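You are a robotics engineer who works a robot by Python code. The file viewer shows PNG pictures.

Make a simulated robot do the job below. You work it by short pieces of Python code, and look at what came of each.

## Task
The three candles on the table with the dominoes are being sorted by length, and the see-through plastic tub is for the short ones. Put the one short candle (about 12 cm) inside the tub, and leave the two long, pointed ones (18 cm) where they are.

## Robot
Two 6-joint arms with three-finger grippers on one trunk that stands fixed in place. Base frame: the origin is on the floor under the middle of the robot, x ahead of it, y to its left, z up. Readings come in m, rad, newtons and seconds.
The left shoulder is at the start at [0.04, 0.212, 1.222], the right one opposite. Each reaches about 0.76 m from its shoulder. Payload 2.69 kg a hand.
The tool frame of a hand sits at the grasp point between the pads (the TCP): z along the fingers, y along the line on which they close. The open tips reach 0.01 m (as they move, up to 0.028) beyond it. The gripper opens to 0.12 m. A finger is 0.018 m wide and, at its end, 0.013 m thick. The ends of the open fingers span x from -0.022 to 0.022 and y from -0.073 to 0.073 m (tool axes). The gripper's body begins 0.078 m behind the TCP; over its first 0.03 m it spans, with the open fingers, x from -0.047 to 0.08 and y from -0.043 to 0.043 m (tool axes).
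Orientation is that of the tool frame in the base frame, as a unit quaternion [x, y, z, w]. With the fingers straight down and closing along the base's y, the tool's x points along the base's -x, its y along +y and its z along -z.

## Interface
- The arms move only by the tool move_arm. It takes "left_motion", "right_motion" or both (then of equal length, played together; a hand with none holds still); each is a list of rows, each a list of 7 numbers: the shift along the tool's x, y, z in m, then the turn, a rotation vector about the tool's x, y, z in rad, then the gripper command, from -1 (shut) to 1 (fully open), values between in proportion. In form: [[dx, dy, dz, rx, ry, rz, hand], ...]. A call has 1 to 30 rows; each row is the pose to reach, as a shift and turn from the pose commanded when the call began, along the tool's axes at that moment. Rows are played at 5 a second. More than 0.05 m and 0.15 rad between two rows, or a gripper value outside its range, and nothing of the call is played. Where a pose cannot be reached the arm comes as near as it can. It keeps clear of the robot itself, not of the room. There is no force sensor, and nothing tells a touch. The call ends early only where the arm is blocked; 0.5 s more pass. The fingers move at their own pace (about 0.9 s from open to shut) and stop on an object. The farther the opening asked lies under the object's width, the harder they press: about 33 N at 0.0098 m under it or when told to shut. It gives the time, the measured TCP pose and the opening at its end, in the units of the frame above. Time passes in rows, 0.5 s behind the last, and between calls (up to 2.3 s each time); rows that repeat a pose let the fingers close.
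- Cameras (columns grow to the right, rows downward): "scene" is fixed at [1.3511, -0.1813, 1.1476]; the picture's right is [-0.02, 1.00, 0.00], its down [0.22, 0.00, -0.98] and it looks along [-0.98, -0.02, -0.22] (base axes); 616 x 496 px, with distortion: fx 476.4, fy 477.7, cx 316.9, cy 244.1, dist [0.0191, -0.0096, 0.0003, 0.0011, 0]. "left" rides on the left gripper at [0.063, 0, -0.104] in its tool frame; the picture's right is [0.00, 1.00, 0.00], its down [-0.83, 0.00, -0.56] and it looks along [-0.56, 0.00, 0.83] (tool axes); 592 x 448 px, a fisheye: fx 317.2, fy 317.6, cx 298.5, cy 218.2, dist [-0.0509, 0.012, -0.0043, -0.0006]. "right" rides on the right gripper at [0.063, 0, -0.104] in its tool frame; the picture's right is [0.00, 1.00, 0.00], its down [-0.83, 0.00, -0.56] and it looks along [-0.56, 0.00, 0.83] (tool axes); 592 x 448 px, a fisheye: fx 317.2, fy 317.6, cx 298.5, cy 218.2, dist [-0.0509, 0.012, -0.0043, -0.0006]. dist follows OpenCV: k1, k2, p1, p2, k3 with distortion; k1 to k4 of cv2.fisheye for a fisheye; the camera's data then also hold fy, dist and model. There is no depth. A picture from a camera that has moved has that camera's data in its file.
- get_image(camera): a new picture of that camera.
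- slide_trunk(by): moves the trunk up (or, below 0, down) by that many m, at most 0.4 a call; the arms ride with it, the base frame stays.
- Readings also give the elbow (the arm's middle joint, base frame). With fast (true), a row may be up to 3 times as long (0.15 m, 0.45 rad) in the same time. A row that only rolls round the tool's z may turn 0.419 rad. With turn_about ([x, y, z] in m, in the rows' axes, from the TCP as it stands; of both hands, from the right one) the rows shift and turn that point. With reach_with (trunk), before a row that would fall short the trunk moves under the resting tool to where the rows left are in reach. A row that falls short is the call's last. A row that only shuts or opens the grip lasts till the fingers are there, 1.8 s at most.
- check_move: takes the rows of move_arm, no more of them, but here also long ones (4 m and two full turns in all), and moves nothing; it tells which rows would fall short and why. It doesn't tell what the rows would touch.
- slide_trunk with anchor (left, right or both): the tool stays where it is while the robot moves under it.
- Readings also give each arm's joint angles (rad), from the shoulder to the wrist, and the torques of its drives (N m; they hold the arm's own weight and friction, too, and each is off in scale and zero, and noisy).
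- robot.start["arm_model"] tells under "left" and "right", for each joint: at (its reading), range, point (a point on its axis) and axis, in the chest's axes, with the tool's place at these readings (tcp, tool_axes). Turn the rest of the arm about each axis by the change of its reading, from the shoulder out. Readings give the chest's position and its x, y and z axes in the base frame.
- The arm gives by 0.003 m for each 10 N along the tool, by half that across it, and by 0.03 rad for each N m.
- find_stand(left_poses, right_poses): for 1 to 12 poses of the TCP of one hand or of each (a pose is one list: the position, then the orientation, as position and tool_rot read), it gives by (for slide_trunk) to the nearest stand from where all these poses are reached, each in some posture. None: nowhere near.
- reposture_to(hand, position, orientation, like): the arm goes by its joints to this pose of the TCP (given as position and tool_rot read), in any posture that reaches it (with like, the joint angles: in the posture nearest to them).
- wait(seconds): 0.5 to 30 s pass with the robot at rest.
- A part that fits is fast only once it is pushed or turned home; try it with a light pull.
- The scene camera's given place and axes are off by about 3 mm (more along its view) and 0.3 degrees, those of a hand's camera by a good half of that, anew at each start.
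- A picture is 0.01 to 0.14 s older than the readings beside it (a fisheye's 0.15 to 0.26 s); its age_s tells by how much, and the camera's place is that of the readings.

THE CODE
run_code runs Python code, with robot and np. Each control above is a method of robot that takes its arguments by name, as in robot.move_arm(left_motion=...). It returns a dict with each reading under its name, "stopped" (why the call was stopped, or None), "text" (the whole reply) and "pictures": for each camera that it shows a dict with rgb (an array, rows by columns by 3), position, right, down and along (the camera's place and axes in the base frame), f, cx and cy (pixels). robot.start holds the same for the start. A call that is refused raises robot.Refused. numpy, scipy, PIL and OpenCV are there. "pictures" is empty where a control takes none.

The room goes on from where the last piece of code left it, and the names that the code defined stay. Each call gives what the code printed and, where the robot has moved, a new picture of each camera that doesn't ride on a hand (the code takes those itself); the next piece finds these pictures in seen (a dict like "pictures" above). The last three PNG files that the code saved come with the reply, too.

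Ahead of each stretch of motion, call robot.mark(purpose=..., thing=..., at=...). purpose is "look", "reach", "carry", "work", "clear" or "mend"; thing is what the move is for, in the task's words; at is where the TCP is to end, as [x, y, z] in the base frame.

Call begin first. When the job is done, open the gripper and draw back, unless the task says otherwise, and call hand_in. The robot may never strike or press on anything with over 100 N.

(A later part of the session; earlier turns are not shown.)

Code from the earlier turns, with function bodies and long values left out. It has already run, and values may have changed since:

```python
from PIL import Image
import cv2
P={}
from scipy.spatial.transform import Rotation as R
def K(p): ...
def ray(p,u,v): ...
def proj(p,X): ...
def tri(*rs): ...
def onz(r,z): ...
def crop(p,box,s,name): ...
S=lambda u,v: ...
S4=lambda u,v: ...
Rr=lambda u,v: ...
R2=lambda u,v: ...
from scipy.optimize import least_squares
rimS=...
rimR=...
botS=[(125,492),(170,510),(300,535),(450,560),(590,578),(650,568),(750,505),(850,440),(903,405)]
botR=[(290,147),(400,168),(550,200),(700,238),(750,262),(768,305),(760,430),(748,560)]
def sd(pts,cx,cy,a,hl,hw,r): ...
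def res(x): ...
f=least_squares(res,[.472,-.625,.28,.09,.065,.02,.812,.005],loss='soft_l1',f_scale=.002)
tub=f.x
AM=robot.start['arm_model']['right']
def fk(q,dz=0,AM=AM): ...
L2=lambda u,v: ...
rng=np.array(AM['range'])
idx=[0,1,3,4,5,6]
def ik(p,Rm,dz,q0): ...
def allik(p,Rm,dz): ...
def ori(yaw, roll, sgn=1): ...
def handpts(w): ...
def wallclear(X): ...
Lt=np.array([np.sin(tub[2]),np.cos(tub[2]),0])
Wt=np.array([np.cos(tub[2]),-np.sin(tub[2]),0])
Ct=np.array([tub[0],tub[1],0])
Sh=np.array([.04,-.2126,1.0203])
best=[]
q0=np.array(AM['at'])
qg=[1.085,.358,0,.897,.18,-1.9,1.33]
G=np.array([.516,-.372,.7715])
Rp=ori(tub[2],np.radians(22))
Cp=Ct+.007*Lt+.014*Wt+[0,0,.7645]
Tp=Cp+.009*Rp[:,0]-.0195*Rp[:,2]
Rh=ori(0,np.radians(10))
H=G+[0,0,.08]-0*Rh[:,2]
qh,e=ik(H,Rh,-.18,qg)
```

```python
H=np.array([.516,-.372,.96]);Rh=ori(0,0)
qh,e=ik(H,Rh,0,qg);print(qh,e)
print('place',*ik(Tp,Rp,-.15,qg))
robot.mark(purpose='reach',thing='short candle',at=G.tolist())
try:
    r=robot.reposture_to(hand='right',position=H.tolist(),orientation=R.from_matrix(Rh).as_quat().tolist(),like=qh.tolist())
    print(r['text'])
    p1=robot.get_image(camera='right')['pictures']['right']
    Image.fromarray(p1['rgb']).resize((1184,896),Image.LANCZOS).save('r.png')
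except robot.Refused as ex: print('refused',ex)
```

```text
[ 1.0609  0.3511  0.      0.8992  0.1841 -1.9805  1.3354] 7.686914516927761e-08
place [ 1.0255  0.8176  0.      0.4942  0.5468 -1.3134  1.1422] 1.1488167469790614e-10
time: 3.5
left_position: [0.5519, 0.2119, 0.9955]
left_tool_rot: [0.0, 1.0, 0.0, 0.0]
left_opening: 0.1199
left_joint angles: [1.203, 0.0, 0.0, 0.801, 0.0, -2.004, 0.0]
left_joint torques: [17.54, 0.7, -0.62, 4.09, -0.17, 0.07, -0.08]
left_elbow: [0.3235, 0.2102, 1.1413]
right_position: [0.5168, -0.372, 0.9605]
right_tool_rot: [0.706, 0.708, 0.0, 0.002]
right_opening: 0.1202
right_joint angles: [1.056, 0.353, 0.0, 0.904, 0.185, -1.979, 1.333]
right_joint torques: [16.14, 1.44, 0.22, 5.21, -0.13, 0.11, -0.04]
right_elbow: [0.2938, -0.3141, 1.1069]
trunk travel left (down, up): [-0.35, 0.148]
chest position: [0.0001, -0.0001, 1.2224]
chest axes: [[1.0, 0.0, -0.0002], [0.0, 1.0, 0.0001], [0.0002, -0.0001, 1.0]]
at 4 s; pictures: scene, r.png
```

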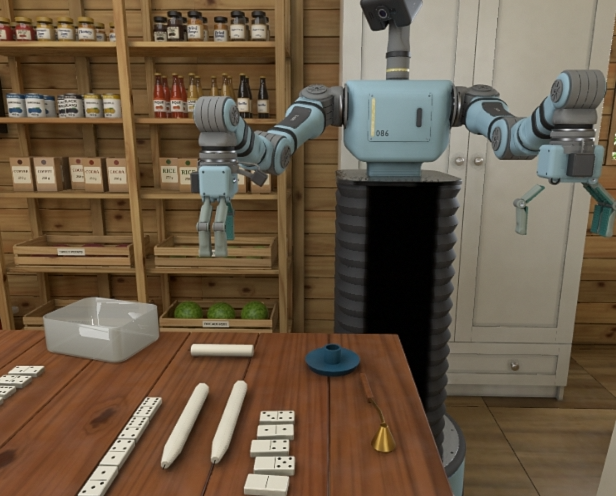

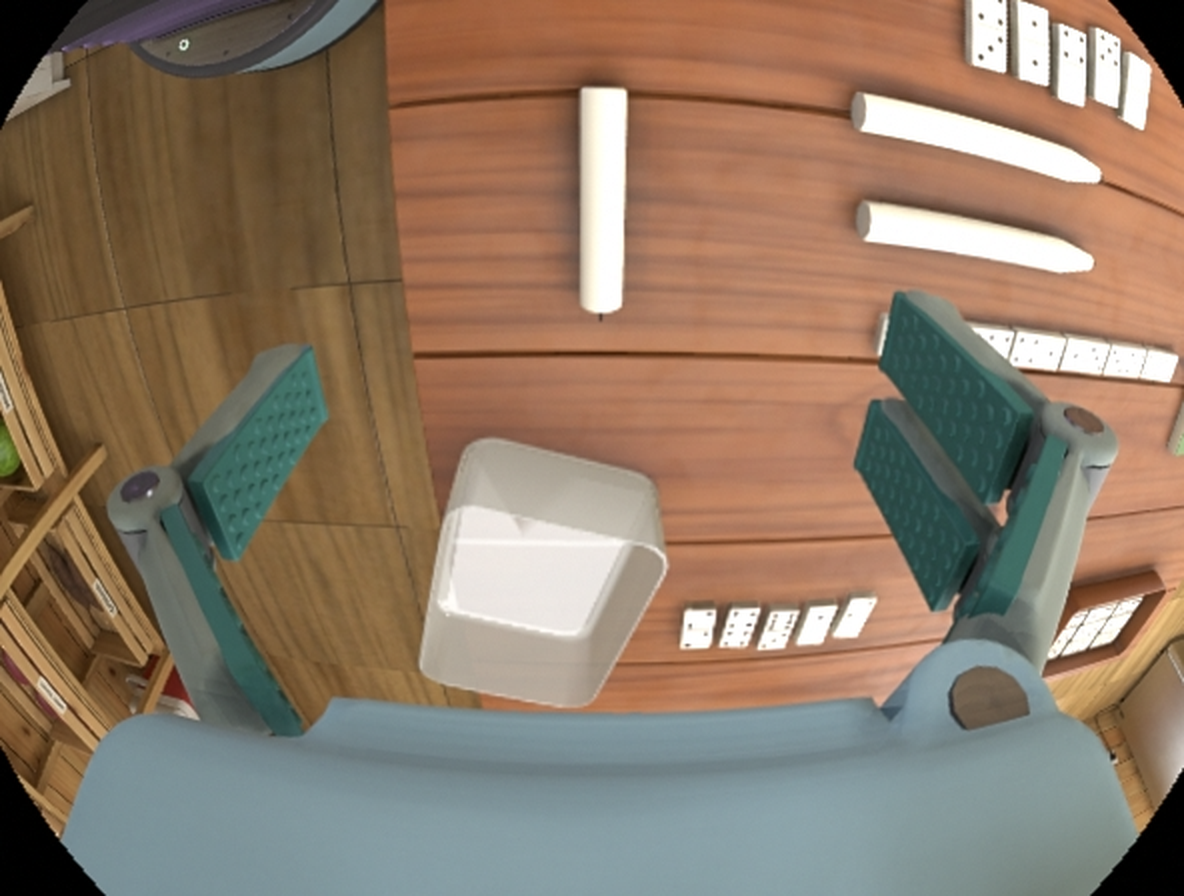

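```python
from PIL import ImageDraw
def tuboutline(z,t=0):
    pts=[]
    for (a,b,a0) in((1,1,0),(-1,1,90),(-1,-1,180),(1,-1,270)):
        for th in np.radians(np.linspace(a0,a0+90,6)):
            pts.append(Ct+(a*(tub[3]-t-tub[5])+tub[5]*np.cos(th))*Lt+(b*(tub[4]-t-tub[5])+tub[5]*np.sin(th))*Wt+[0,0,z])
    pts=np.array(pts+pts[:1]);return np.concatenate([np.linspace(pts[i],pts[i+1],4) for i in range(len(pts)-1)])
def over(p,box,s,name,sets):
    im=Image.fromarray(p['rgb']).crop(box).resize(((box[2]-box[0])*s,(box[3]-box[1])*s),Image.BICUBIC);d=ImageDraw.Draw(im)
    for X in sets:
        for u,v in (proj(p,X)+.5-box[:2])*s: d.ellipse([u-1.5,v-1.5,u+1.5,v+1.5],fill='red')
    im.save(name)
over(p1,(180,20,380,370),4,'r.png',[tuboutline(tub[6]),tuboutline(.742,tub[7]),np.linspace([.516,-.44,.7515],[.5157,-.3223,.7515],12)])
A=lambda u,v: ray(p1,u/2-.5,v/2-.5)
print(tri(A(601,305),S(1128,491),Rr(1092,522)),tri(A(603,89),S(1562,496),Rr(1514,520)))
print(onz(A(580,200),.7515),onz(A(625,200),.7515))
```

```text
(array([ 0.5176, -0.4387,  0.7517]), [0.0029, 0.0014, 0.002]) (array([ 0.5174, -0.3215,  0.7516]), [0.0019, 0.0008, 0.0019])
[ 0.5079 -0.3781  0.7515] [ 0.5304 -0.3779  0.7515]
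at 4 s; pictures: r.png
```

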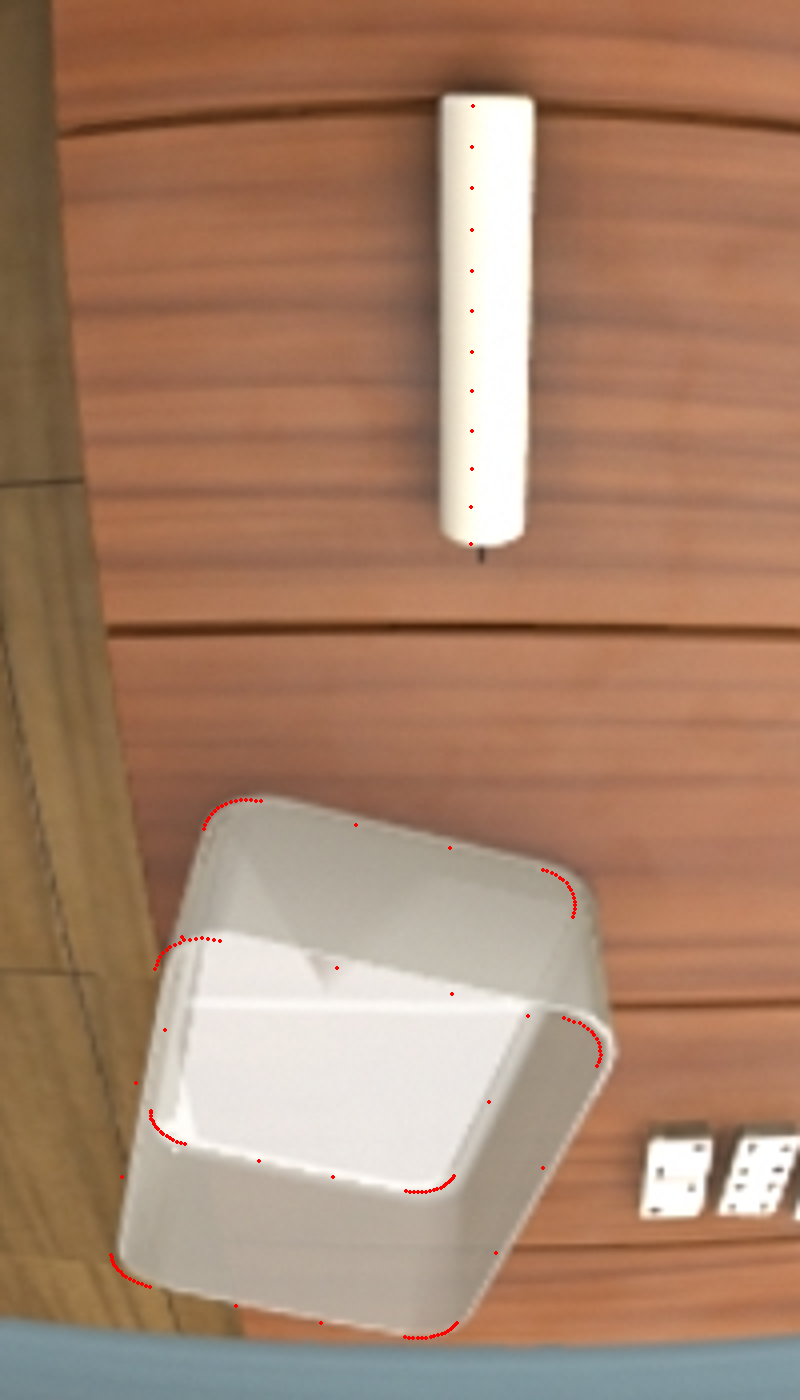

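```python
G=np.array([.518,-.371,.7715])
robot.mark(purpose='reach',thing='short candle',at=G.tolist())
r=robot.slide_trunk(by=-.15);print(r['text'])
p2=robot.get_image(camera='right')['pictures']['right']
Image.fromarray(p2['rgb']).resize((1184,896),Image.LANCZOS).save('r.png')
print(proj(p2,np.array([[.518,-.439,.7515],[.518,-.3215,.7515]]))*2+1)
```

```text
time: 6.0
left_position: [0.5514, 0.2125, 0.8485]
left_tool_rot: [0.0, 1.0, 0.0, 0.0]
left_opening: 0.1199
left_joint angles: [1.199, 0.0, 0.0, 0.803, 0.0, -2.004, -0.002]
left_joint torques: [17.28, 0.16, -0.54, 4.32, -0.1, 0.14, -0.07]
left_elbow: [0.3213, 0.2097, 0.9927]
right_position: [0.5164, -0.3729, 0.8109]
right_tool_rot: [0.706, 0.708, 0.001, 0.002]
right_opening: 0.1202
right_joint angles: [1.056, 0.353, 0.0, 0.899, 0.185, -1.972, 1.332]
right_joint torques: [15.16, 1.04, 0.25, 5.4, 0.02, 0.1, 0.0]
right_elbow: [0.2915, -0.3147, 0.963]
trunk travel left (down, up): [-0.2, 0.298]
chest position: [-0.0006, 0.0003, 1.0737]
chest axes: [[1.0, 0.0, 0.0001], [0.0, 1.0, 0.0], [-0.0001, 0.0, 1.0]]
[[604.9264 479.1018]
 [611.1352 107.46  ]]
at 6 s; pictures: scene, r.png
```

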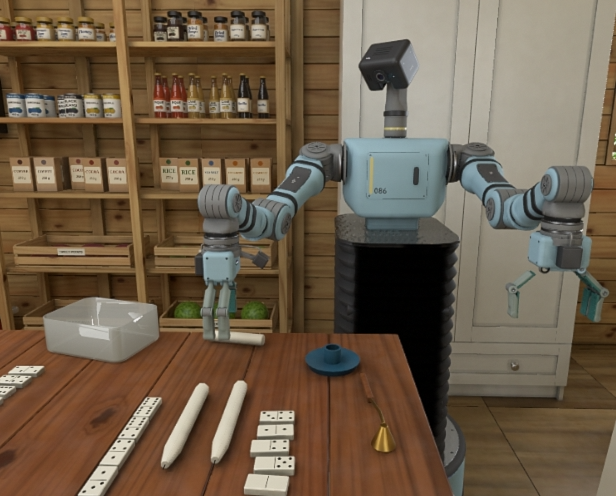

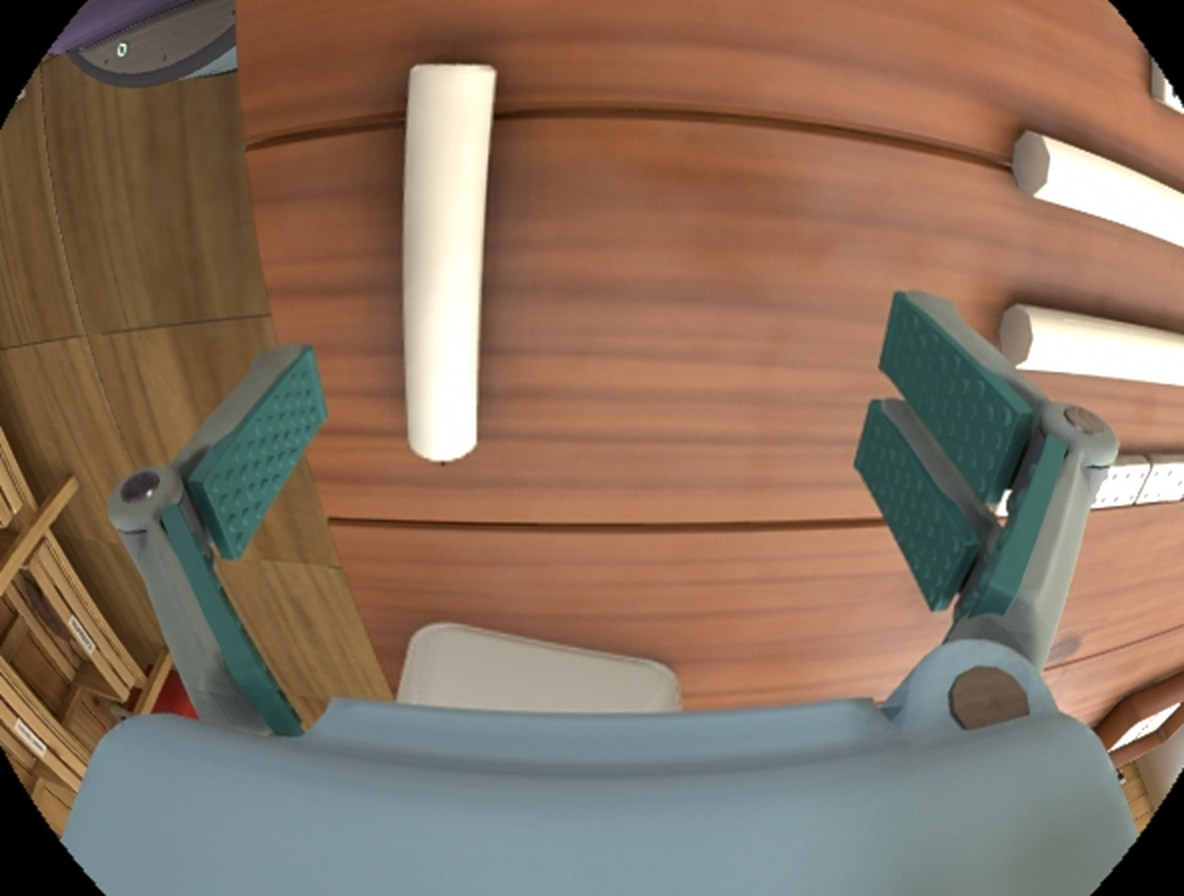

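```python
def candle(p,seed,z=.7515):
    g=p['rgb'].astype(int);m=((g[...,2]>140)&(g[...,0]>170)).astype(np.uint8)
    n,lab=cv2.connectedComponents(m);l=lab[seed[1],seed[0]]
    vs,us=np.nonzero(lab==l)
    rows=[(v,us[vs==v].min(),us[vs==v].max()) for v in range(vs.min()+6,vs.max()-8,6)]
    X=np.array([onz(ray(p,(a+b)/2,v),z) for v,a,b in rows])
    k=np.polyfit(X[:,1],X[:,0],1)
    return k,onz(ray(p,us[vs<=vs.min()+2].mean(),vs.min()),z+.011),onz(ray(p,us[vs>=vs.max()-2].mean(),vs.max()),z+.011),np.polyval(k,-.37)
print(candle(p2,(222,130)))
r3=robot.get_image(camera='right');p3=r3['pictures']['right'];print(r3.get('time'),candle(p3,(222,130)))
s3=robot.get_image(camera='scene')['pictures']['scene']
crop(s3,(30,270,290,390),6,'s.png')
Image.fromarray(p3['rgb']).resize((1184,896),Image.LANCZOS).save('r.png')
```

```text
(array([0.1098, 0.512 ]), array([ 0.4798, -0.309 ,  0.7625]), array([ 0.4672, -0.4242,  0.7625]), np.float64(0.47138955489585854))
None (array([0.1779, 0.5308]), array([ 0.4758, -0.307 ,  0.7625]), array([ 0.4585, -0.4219,  0.7625]), np.float64(0.465024892869848))
at 6 s; pictures: s.png, r.png
```

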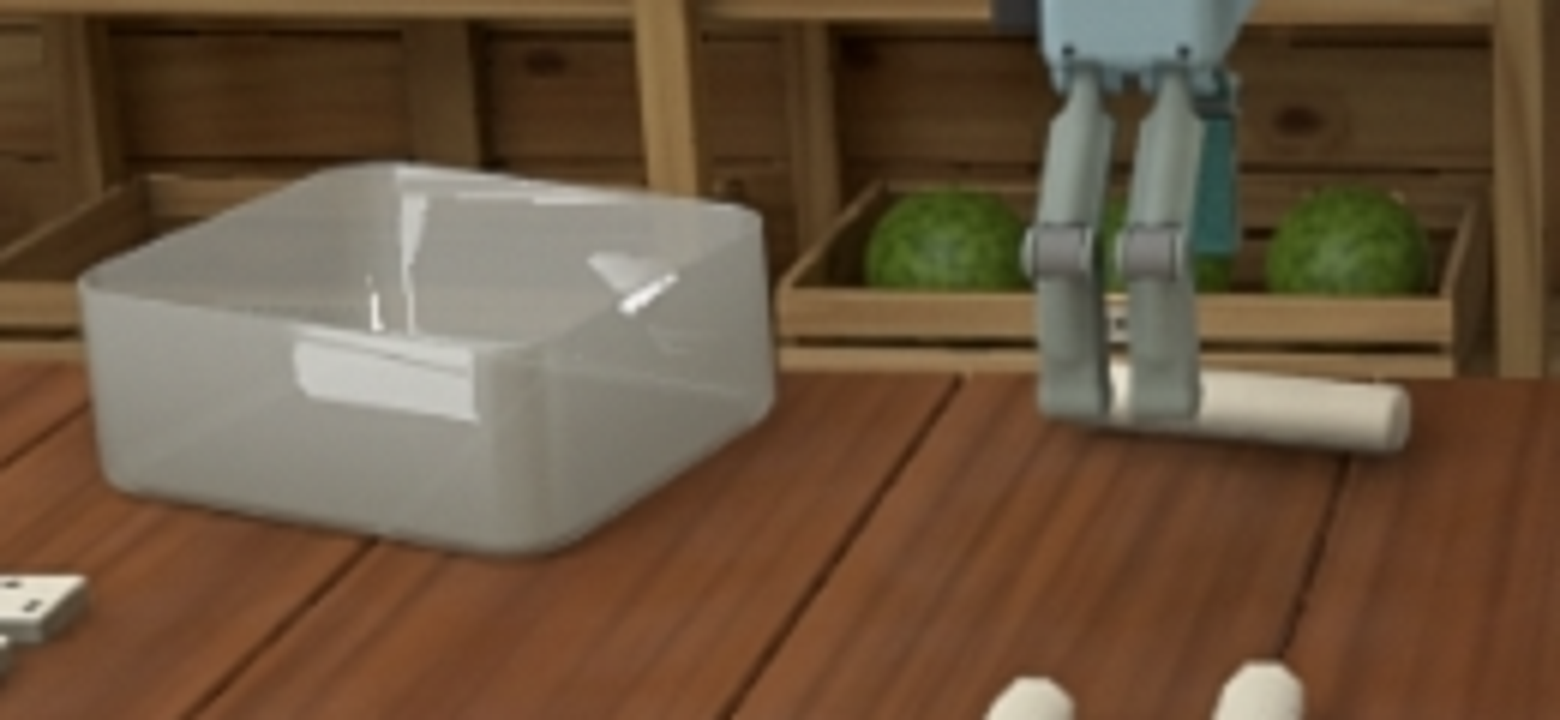

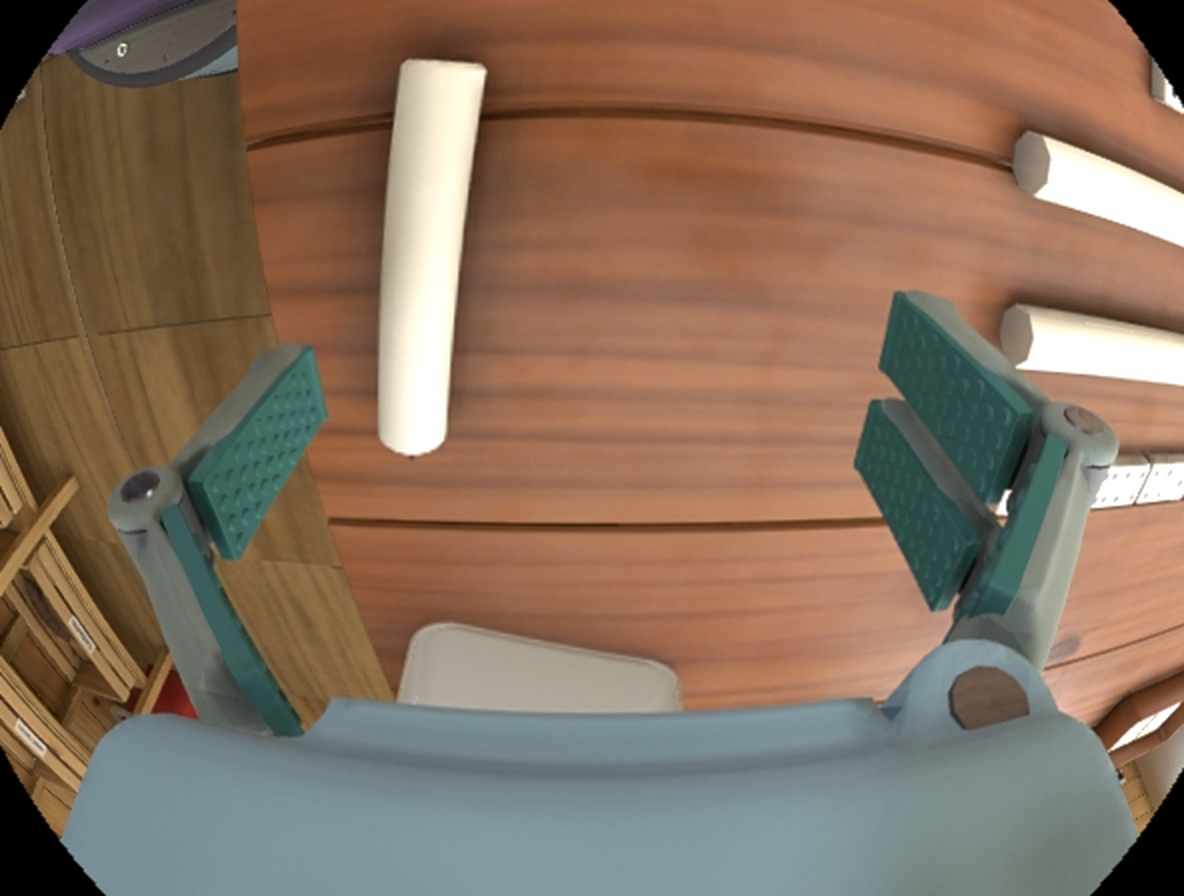

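```python
r4=robot.get_image(camera='right');p4=r4['pictures']['right'];print(r4['text']);print(candle(p4,(215,130)))
s4=robot.get_image(camera='scene')['pictures']['scene']
print(tri(ray(s4,30+1402/6-.5,270+418/6-.5),ray(p4,443/2-.5,66/2-.5)))
print(onz(ray(p4,412/2-.5,448/2-.5),.7515))
yaw=np.arctan(.165);Lc=np.array([np.sin(yaw),np.cos(yaw),0])
Cc=np.array([.466,-.366,.7515]);G=Cc+.007*Lc+[0,0,.02]
for dz in(-.147,-.12):
  for h in(0,.01,.02,.04):
    for ro in (0,-4): print(dz,h,ro,*ik(G+[0,0,h],ori(yaw,np.radians(ro)),dz,qg))
```

```text
taken
(array([0.1822, 0.5328]), array([ 0.4769, -0.3071,  0.7625]), array([ 0.4583, -0.4219,  0.7625]), np.float64(0.46538653176764055))
(array([ 0.4762, -0.3076,  0.7568]), [0.0008, 0.0008])
[ 0.4544 -0.427   0.7515]
-0.147 0 0 [ 0.7722  0.4003  0.      1.2411  0.3392 -2.0071  1.6024] 0.015442603655831465
-0.147 0 -4 [ 0.8811  0.3674  0.      1.0335  0.262  -2.0071  1.5424] 0.018049632097448788
-0.147 0.01 0 [ 0.7894  0.4075  0.      1.2331  0.3502 -2.0071  1.6   ] 0.021416346369606758
-0.147 0.01 -4 [ 0.9262  0.3645  0.      0.9778  0.2465 -2.0071  1.5269] 0.023396679495355018
-0.147 0.02 0 [ 0.8083  0.4142  0.      1.2225  0.3599 -2.0071  1.5967] 0.027291303636055263
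-0.147 0.02 -4 [ 0.9825  0.3589  0.      0.9039  0.2223 -2.0071  1.5079] 0.028254599845548994
-0.147 0.04 0 [ 0.8671  0.4184  0.      1.1666  0.3584 -2.0071  1.5776] 0.038710714757679725
-0.147 0.04 -4 [ 1.1106  0.3459  0.      0.7319  0.1634 -2.0071  1.4705] 0.035948591343395245
-0.12 0 0 [ 0.7304  0.3807  0.      1.2527  0.3096 -2.0015  1.6061] 1.001673767897971e-15
-0.12 0 -4 [ 0.7984  0.3631  0.      1.119   0.2711 -2.0071  1.5683] 0.002204134473005755
-0.12 0.01 0 [ 0.7451  0.3875  0.      1.2517  0.3197 -2.0071  1.6056] 0.0050673368117558236
-0.12 0.01 -4 [ 0.8244  0.3661  0.      1.0949  0.2715 -2.0071  1.5607] 0.008248051174687354
-0.12 0.02 0 [ 0.7608  0.3951  0.      1.2458  0.3312 -2.0071  1.6038] 0.01120358381544001
-0.12 0.02 -4 [ 0.8553  0.3676  0.      1.0628  0.268  -2.0071  1.551 ] 0.014100842369881178
-0.12 0.04 0 [ 0.7949  0.4096  0.      1.2302  0.3533 -2.0071  1.5991] 0.023189352952885
-0.12 0.04 -4 [ 0.942   0.3631  0.      0.9575  0.2401 -2.0071  1.5215] 0.024913540942917176
at 6 s; pictures: none, as the robot has not moved
```

```python
from scipy.spatial.transform import Slerp
from scipy.interpolate import PchipInterpolator
yaw=np.arctan(.18);Lc=np.array([np.sin(yaw),np.cos(yaw),0])
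Cc=np.array([.4657,-.3665,.7515]);G=Cc+.008*Lc+[0,0,.0198];print(G)
Ct=np.array([.473,-.6252,0]);tub[:2]=Ct[:2]
Rp=ori(tub[2],np.radians(22));Cp=Ct+.007*Lt+.014*Wt+[0,0,.7645];Tp=Cp+.008*Rp[:,0]-.0195*Rp[:,2];print(Tp)
def path(keys,n):
    # keys: t, x,y,z, yaw, roll
    k=np.array(keys,float);f=PchipInterpolator(k[:,0],k[:,1:]);return [(v[:3],ori(v[3],v[4])) for v in f(np.linspace(0,k[-1,0],n+1)[1:])]
carry=[[0,*G,yaw,0],[2,*(G+[.004,-.003,.03]),yaw,0],[6,.493,-.43,.865,.22,.08],[9,.492,-.53,.885,.26,.27],[13,Tp[0],Tp[1],.87,tub[2],np.radians(22)]]
for dz in(-.09,-.075):
    print(dz,ik(G,ori(yaw,0),dz,qg),ik(np.array([.5164,-.3729,.811]),ori(0,0),dz,qg))
    for p,Rm in path(carry,13):
        q,e=ik(p,Rm,dz,qg);print(p,q,round(e,4))
```

```text
[ 0.4671 -0.3586  0.7713]
[ 0.4836 -0.6127  0.7826]
-0.09 (array([ 0.6949,  0.3666,  0.    ,  1.1918,  0.296 , -1.9068,  1.608 ]), np.float64(8.585015975960341e-11)) (array([ 0.9903,  0.3402,  0.    ,  0.7937,  0.1894, -1.8068,  1.3279]), np.float64(1.4752685390617148e-08))
[ 0.4686 -0.3595  0.7861] [ 0.7176  0.3729  0.      1.2115  0.2999 -1.9488  1.6107] 0.0
[ 0.4711 -0.3616  0.8013] [ 0.7478  0.38    0.      1.2179  0.3018 -1.9856  1.6084] 0.0
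[ 0.4761 -0.3694  0.8182] [ 0.7911  0.3966  0.      1.2007  0.3053 -2.0069  1.598 ] 0.0001
[ 0.4835 -0.3856  0.8362] [ 0.8461  0.4277  0.      1.1571  0.3117 -2.0056  1.5768] 0.0
[ 0.4901 -0.4069  0.8527] [ 0.8995  0.4679  0.      1.1023  0.3205 -1.9855  1.5484] 0.0
[ 0.493 -0.43   0.865] [ 0.9333  0.5146  0.      1.0614  0.3386 -1.9567  1.5207] 0.0
[ 0.4929 -0.4604  0.8743] [ 0.9385  0.5839  0.      1.0446  0.385  -1.9039  1.4938] 0.0
[ 0.4925 -0.4977  0.8819] [ 0.9347  0.6666  0.      1.0145  0.447  -1.8144  1.4568] 0.0
[ 0.492 -0.53   0.885] [ 0.9406  0.7283  0.      0.9528  0.4902 -1.7202  1.4089] 0.0
[ 0.491  -0.5549  0.8845] [ 0.9579  0.7667  0.      0.8731  0.5116 -1.6387  1.3563] 0.0
[ 0.4891 -0.5775  0.8824] [ 0.9805  0.7973  0.      0.784   0.5275 -1.5578  1.299 ] 0.0
[ 0.4866 -0.5971  0.8778] [ 1.0126  0.8184  0.      0.6797  0.5339 -1.4772  1.2356] 0.0
[ 0.4836 -0.6127  0.87  ] [ 1.0628  0.8282  0.      0.5473  0.5239 -1.3925  1.163 ] 0.0
-0.075 (array([ 0.6817,  0.3593,  0.    ,  1.154 ,  0.2887, -1.8568,  1.6   ]), np.float64(1.917381680164598e-12)) (array([ 0.9805,  0.3357,  0.    ,  0.7514,  0.1877, -1.7551,  1.3235]), np.float64(8.802596728034911e-12))
[ 0.4686 -0.3595  0.7861] [ 0.7018  0.3662  0.      1.1781  0.2933 -1.9005  1.6036] 0.0
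[ 0.4711 -0.3616  0.8013] [ 0.7297  0.3739  0.      1.1885  0.2961 -1.9389  1.6024] 0.0
[ 0.4761 -0.3694  0.8182] [ 0.7707  0.3911  0.      1.1759  0.3012 -1.9626  1.5934] 0.0
[ 0.4835 -0.3856  0.8362] [ 0.8238  0.4229  0.      1.1358  0.3098 -1.9627  1.5737] 0.0
[ 0.4901 -0.4069  0.8527] [ 0.8753  0.4637  0.      1.0845  0.3212 -1.9444  1.5468] 0.0
[ 0.493 -0.43   0.865] [ 0.9075  0.5109  0.      1.0463  0.3414 -1.9169  1.5203] 0.0
[ 0.4929 -0.4604  0.8743] [ 0.911   0.5801  0.      1.0316  0.3896 -1.8649  1.494 ] 0.0
[ 0.4925 -0.4977  0.8819] [ 0.9057  0.6627  0.      1.0026  0.4533 -1.7756  1.4572] 0.0
[ 0.492 -0.53   0.885] [ 0.9114  0.7239  0.      0.94    0.4978 -1.6811  1.4086] 0.0
[ 0.491  -0.5549  0.8845] [ 0.9298  0.7616  0.      0.858   0.5202 -1.599   1.3546] 0.0
[ 0.4891 -0.5775  0.8824] [ 0.9547  0.7914  0.      0.7649  0.5367 -1.5171  1.2949] 0.0
[ 0.4866 -0.5971  0.8778] [ 0.9913  0.8114  0.      0.6535  0.5426 -1.4344  1.2276] 0.0
[ 0.4836 -0.6127  0.87  ] [ 1.0528  0.8195  0.      0.5039  0.5291 -1.3434  1.1472] 0.0
at 6 s; pictures: none, as the robot has not moved
```

```python
robot.mark(purpose='reach',thing='short candle',at=G.tolist())
r=robot.slide_trunk(by=.072,anchor='right');print(r['text'])
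p5=robot.get_image(camera='right')['pictures']['right']
print(candle(p5,(215,130)))
Image.fromarray(p5['rgb']).resize((1184,896),Image.LANCZOS).save('r.png')
```

```text
time: 7.9
left_position: [0.5517, 0.2118, 0.9183]
left_tool_rot: [0.001, 1.0, 0.0, 0.0]
left_opening: 0.1199
left_joint angles: [1.197, 0.0, 0.0, 0.801, 0.0, -2.0, 0.0]
left_joint torques: [18.27, 0.14, -0.64, 4.38, -0.17, 0.06, 0.0]
left_elbow: [0.3195, 0.2086, 1.0637]
right_position: [0.5155, -0.372, 0.8109]
right_tool_rot: [0.706, 0.708, 0.0, 0.002]
right_opening: 0.1202
right_joint angles: [0.97, 0.335, 0.0, 0.77, 0.19, -1.761, 1.325]
right_joint torques: [15.22, 2.05, 0.31, 5.79, 0.03, -0.02, 0.0]
right_elbow: [0.2838, -0.3029, 1.0135]
trunk travel left (down, up): [-0.272, 0.226]
chest position: [0.0011, -0.0002, 1.146]
chest axes: [[1.0, 0.0, -0.0003], [0.0, 1.0, 0.0001], [0.0003, -0.0001, 1.0]]
(array([0.1799, 0.5234]), array([ 0.4697, -0.3044,  0.7625]), array([ 0.451 , -0.4189,  0.7625]), np.float64(0.45686989997517957))
at 8 s; pictures: scene, r.png
```

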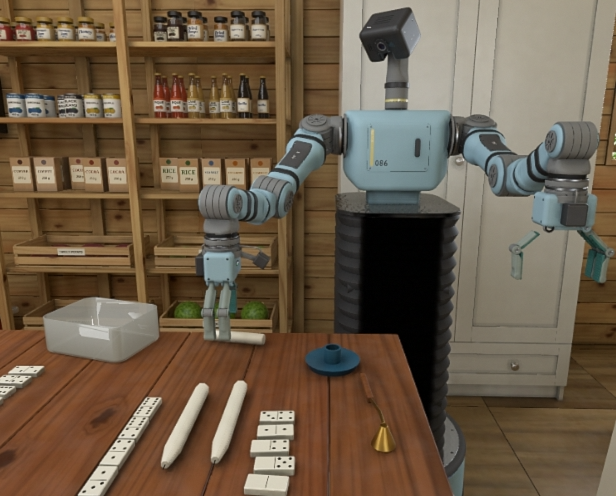

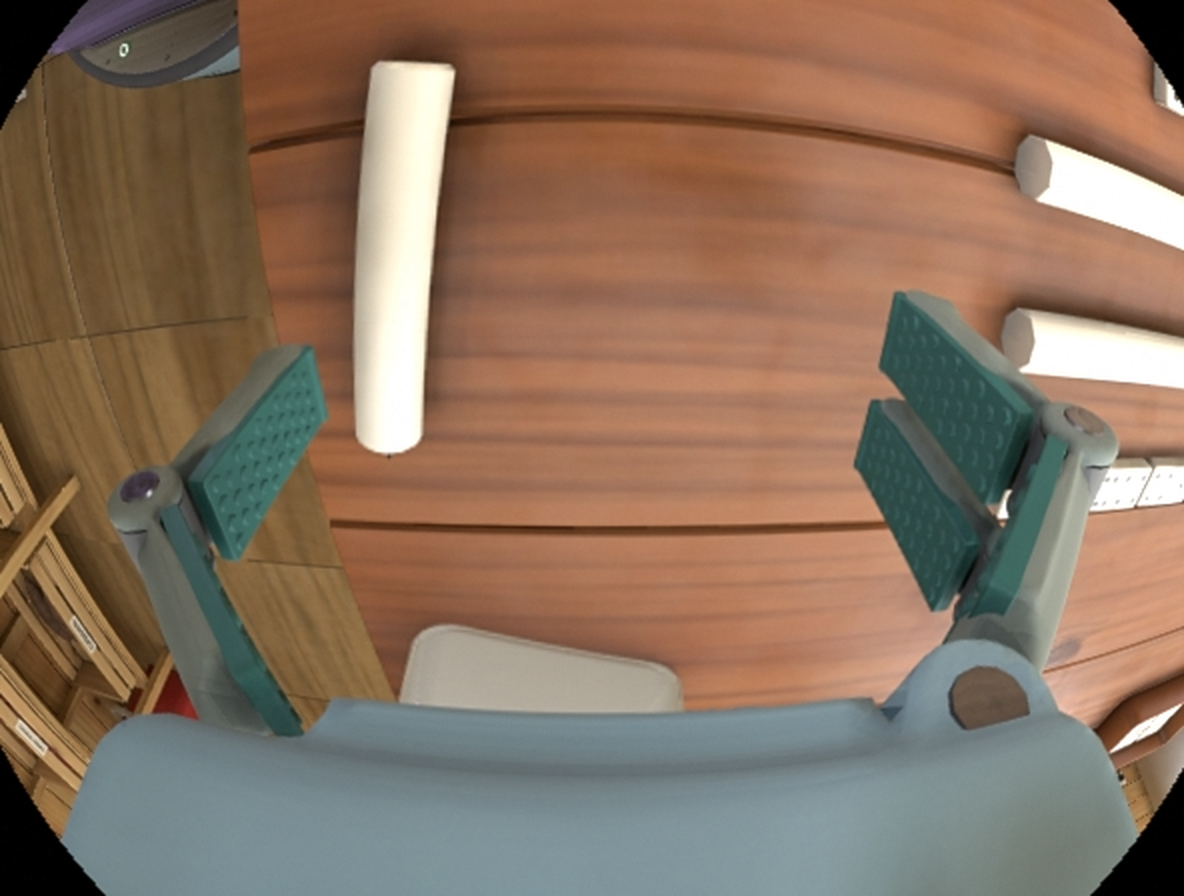

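```python
def rows_from(r,poses,grips):
    p0=np.array(r['right_position']);R0=R.from_quat(r['right_tool_rot']).as_matrix()
    return [[*map(float,R0.T@(p-p0)),*map(float,R.from_matrix(R0.T@Rm).as_rotvec()),float(g)] for (p,Rm),g in zip(poses,grips)]
gw=lambda w:w/.06-1
p6=robot.get_image(camera='right')['pictures']['right']
k,e1,e2,xm=candle(p6,(195,130));print(k,e1,e2,xm)
assert abs(xm-.457)<.02
yaw=np.arctan(k[0]);Lc=np.array([np.sin(yaw),np.cos(yaw),0])
yc=(e1[1]+e2[1])/2-.002
Cc=np.array([np.polyval(k,yc),yc,.7515]);G=Cc+.007*Lc+[0,0,.0198];print(G,ik(G,ori(yaw,0),-.075,qg))
p0=np.array(r['right_position'])
ps=path([[0,*p0,0,0],[3,G[0]+.005,G[1]-.001,.798,yaw*.9,0],[6,*G,yaw,0]],6)
rows=rows_from(r,ps+[ps[-1]],[gw(.115),gw(.105),gw(.095),gw(.085),gw(.075),gw(.065),-1])
print(robot.check_move(right_motion=rows)['text'])
robot.mark(purpose='reach',thing='short candle',at=G.tolist())
r=robot.move_arm(right_motion=rows);print(r['text'])
p7=robot.get_image(camera='right')['pictures']['right']
Image.fromarray(p7['rgb']).resize((1184,896),Image.LANCZOS).save('r.png')
crop(robot.get_image(camera='scene')['pictures']['scene'],(30,250,310,390),6,'s.png')
```

```text
[0.1845 0.5254] [ 0.4694 -0.3044  0.7625] [ 0.451  -0.4189  0.7625] 0.4571220733654021
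[ 0.4596 -0.3568  0.7713] (array([ 0.6482,  0.3661,  0.    ,  1.2133,  0.3044, -1.881 ,  1.6214]), np.float64(1.6078035980954793e-10))
every row is in reach
time: 10.3
left_position: [0.5518, 0.211, 0.9186]
left_tool_rot: [0.0, 1.0, 0.0, 0.0]
left_opening: 0.1199
left_joint angles: [1.199, 0.0, 0.0, 0.801, 0.0, -2.0, 0.0]
left_joint torques: [17.53, 0.21, -0.51, 4.58, -0.18, 0.03, -0.01]
left_elbow: [0.3195, 0.2086, 1.0637]
right_position: [0.4603, -0.3569, 0.7706]
right_tool_rot: [0.77, 0.638, -0.002, -0.001]
right_opening: 0.0216
right_joint angles: [0.654, 0.365, 0.0, 1.197, 0.3, -1.874, 1.621]
right_joint torques: [12.67, 2.11, 0.37, 5.56, 0.09, 0.01, -0.06]
right_elbow: [0.2299, -0.319, 0.9462]
right joints allow a turn about the tool's z of: [1.396, -4.538]
trunk travel left (down, up): [-0.272, 0.226]
chest position: [0.0009, -0.0002, 1.146]
chest axes: [[1.0, 0.0, -0.0001], [0.0, 1.0, 0.0001], [0.0001, -0.0001, 1.0]]
at 10 s; pictures: scene, r.png, s.png
```

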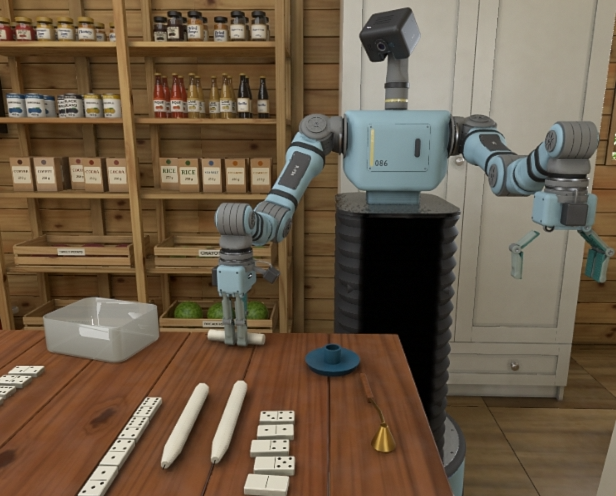

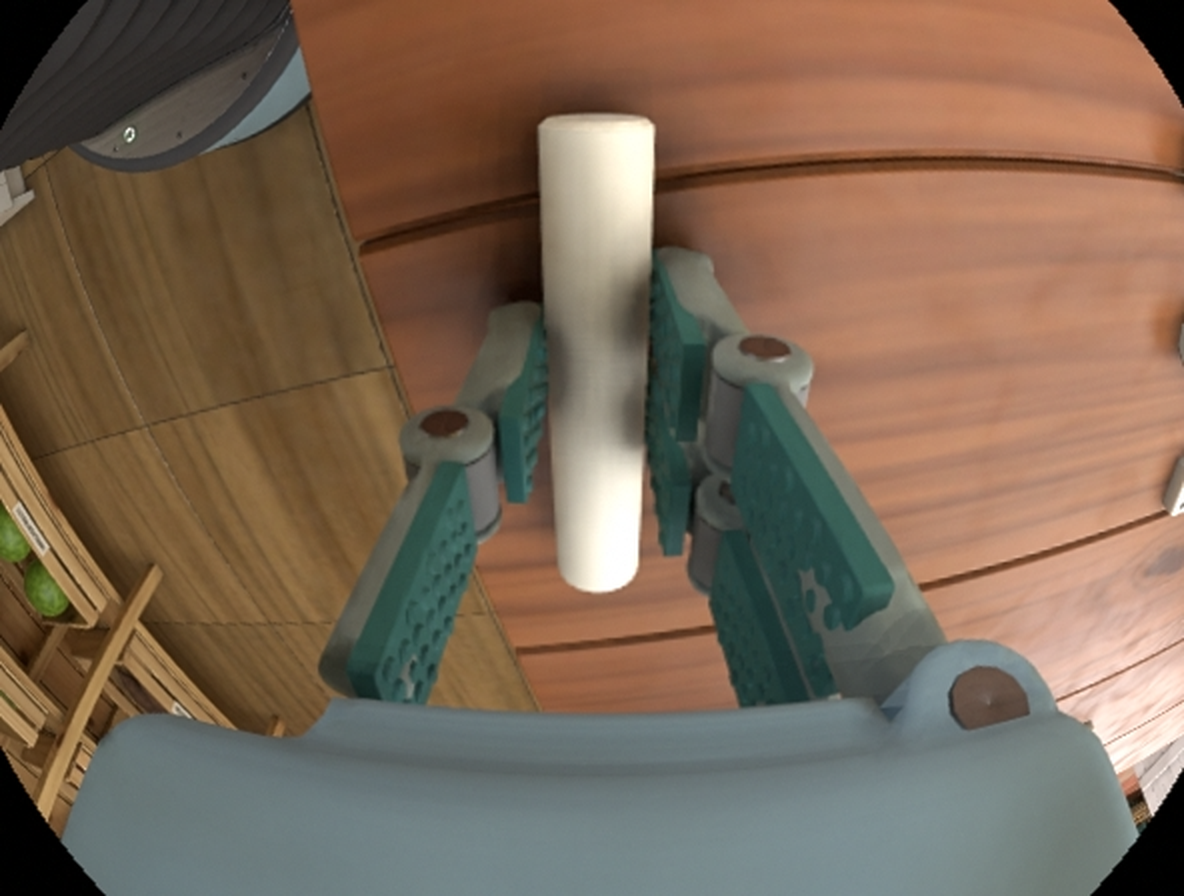

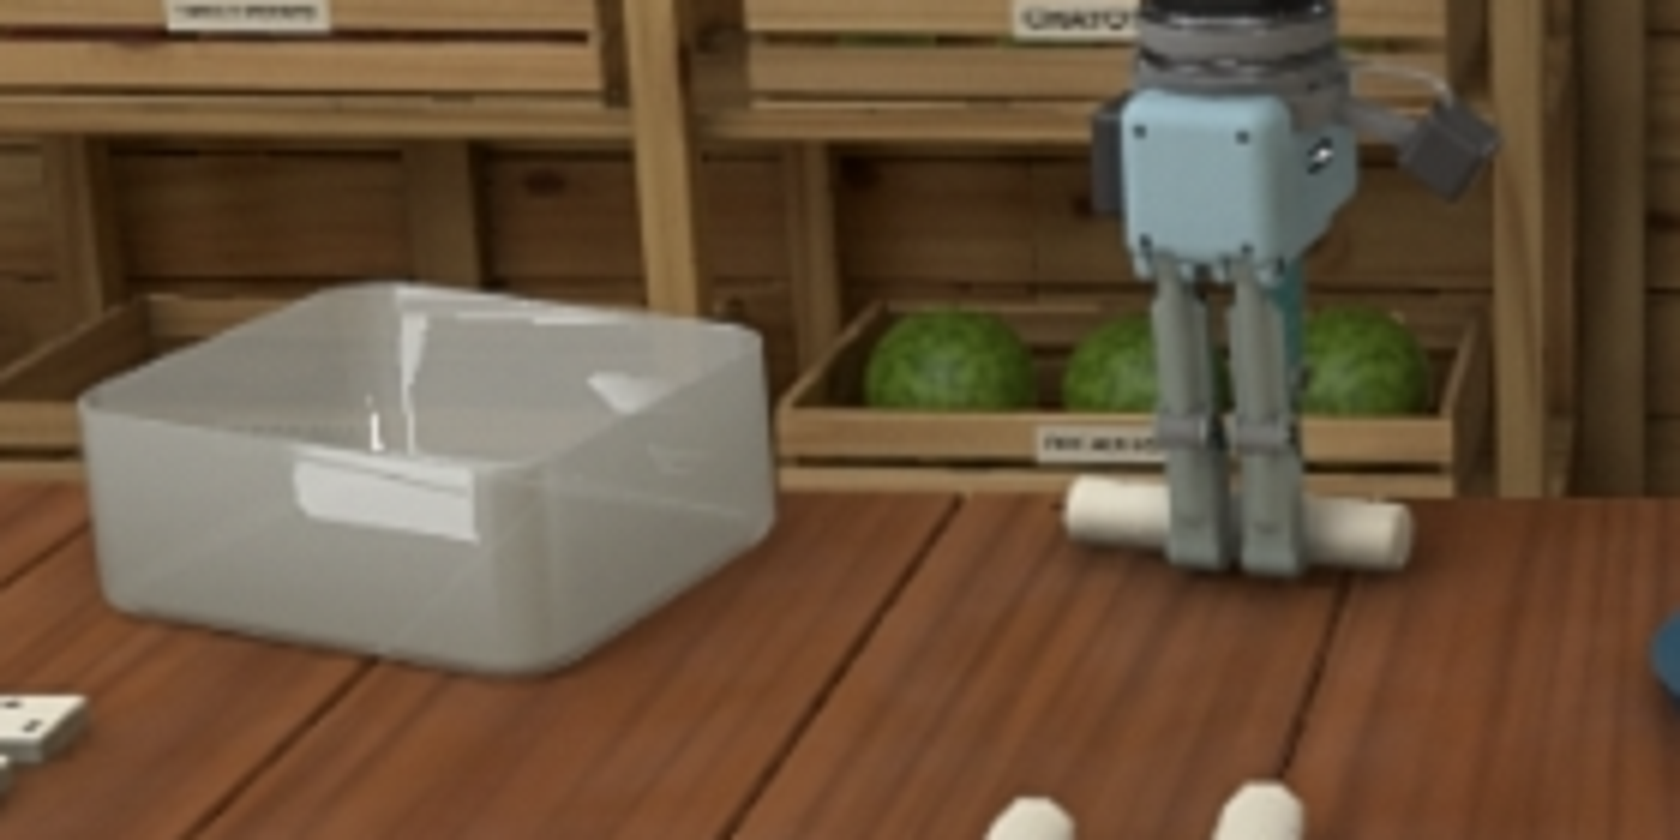

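```python
p0=np.array(r['right_position']);R0=R.from_quat(r['right_tool_rot']).as_matrix()
for uv,z in(((597,115),.762),((598,590),.763)): print(R0.T@(onz(ray(p7,uv[0]/2-.5,uv[1]/2-.5),z)-p0))
carry=[[0,*p0,yaw,0],[2,*(p0+[.005,-.003,.03]),yaw,0],[6,.49,-.43,.865,.22,.08],[9,.491,-.53,.885,.26,.27],[13,Tp[0],Tp[1],.87,tub[2],np.radians(22)]]
ps=path(carry,13)
for p,Rm in ps:
    q,e=ik(p,Rm,-.075,qg)
    Cn=p+np.array([[a,0,.0195] for a in np.linspace(-.07,.054,12)])@Rm.T
    print(p,round(q[5],3),round(e,4),round(wallclear(Cn)-.0113,3),round(wallclear(p+handpts(.022)@Rm.T),3))
rows=rows_from(r,ps,[-1]*13)
c=robot.check_move(right_motion=rows)['text'];print(c)
if 'every row is in reach' in c:
    robot.mark(purpose='carry',thing='short candle',at=Tp.tolist())
    r=robot.move_arm(right_motion=rows);print(r['text'])
    p8=robot.get_image(camera='right')['pictures']['right']
    over(p8,(0,0,592,448),2,'r.png',[tuboutline(tub[6]),tuboutline(.742,tub[7])])
    s8=robot.get_image(camera='scene')['pictures']['scene']
    crop(s8,(20,190,240,380),6,'s.png')
```

```text
[0.0532 0.0003 0.0085]
[-0.0623  0.0011  0.0077]
[ 0.4623 -0.3578  0.7854] -1.919 0.0 0.088 0.131
[ 0.4653 -0.3599  0.8006] -1.956 0.0 0.086 0.136
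[ 0.471  -0.3679  0.8176] -1.979 0.0 0.078 0.138
[ 0.479  -0.3846  0.8359] -1.978 0.0 0.063 0.124
[ 0.4864 -0.4064  0.8526] -1.958 0.0 0.047 0.104
[ 0.49  -0.43   0.865] -1.927 0.0 0.036 0.084
[ 0.4905 -0.4606  0.8743] -1.872 0.0 0.032 0.06
[ 0.4909 -0.4978  0.8819] -1.78 0.0 0.039 0.041
[ 0.491 -0.53   0.885] -1.684 0.0 0.043 0.04
[ 0.4904 -0.5549  0.8845] -1.601 0.0 0.042 0.039
[ 0.4889 -0.5775  0.8824] -1.518 0.0 0.041 0.039
[ 0.4865 -0.5971  0.8778] -1.435 0.0 0.036 0.046
[ 0.4836 -0.6127  0.87  ] -1.343 0.0 0.032 0.047
every row is in reach
time: 13.4
left_position: [0.5521, 0.2111, 0.9183]
left_tool_rot: [0.0, 1.0, 0.0, 0.0]
left_opening: 0.1199
left_joint angles: [1.199, 0.0, 0.0, 0.803, 0.0, -2.0, 0.0]
left_joint torques: [18.47, -0.32, -0.61, 4.09, -0.15, 0.09, -0.04]
left_elbow: [0.3195, 0.2086, 1.0637]
right_position: [0.4819, -0.6135, 0.871]
right_tool_rot: [0.786, 0.588, 0.117, 0.152]
right_opening: 0.0216
right_joint angles: [1.065, 0.822, 0.0, 0.483, 0.529, -1.337, 1.134]
right_joint torques: [12.15, 4.19, 0.28, 6.03, 0.37, 0.41, 0.01]
right_elbow: [0.2309, -0.4243, 1.076]
right joints allow a turn about the tool's z of: [1.745, -4.014]
trunk travel left (down, up): [-0.272, 0.226]
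chest position: [0.0013, -0.0002, 1.146]
chest axes: [[1.0, 0.0, -0.0004], [0.0, 1.0, 0.0001], [0.0004, -0.0001, 1.0]]
at 13 s; pictures: scene, r.png, s.png
```

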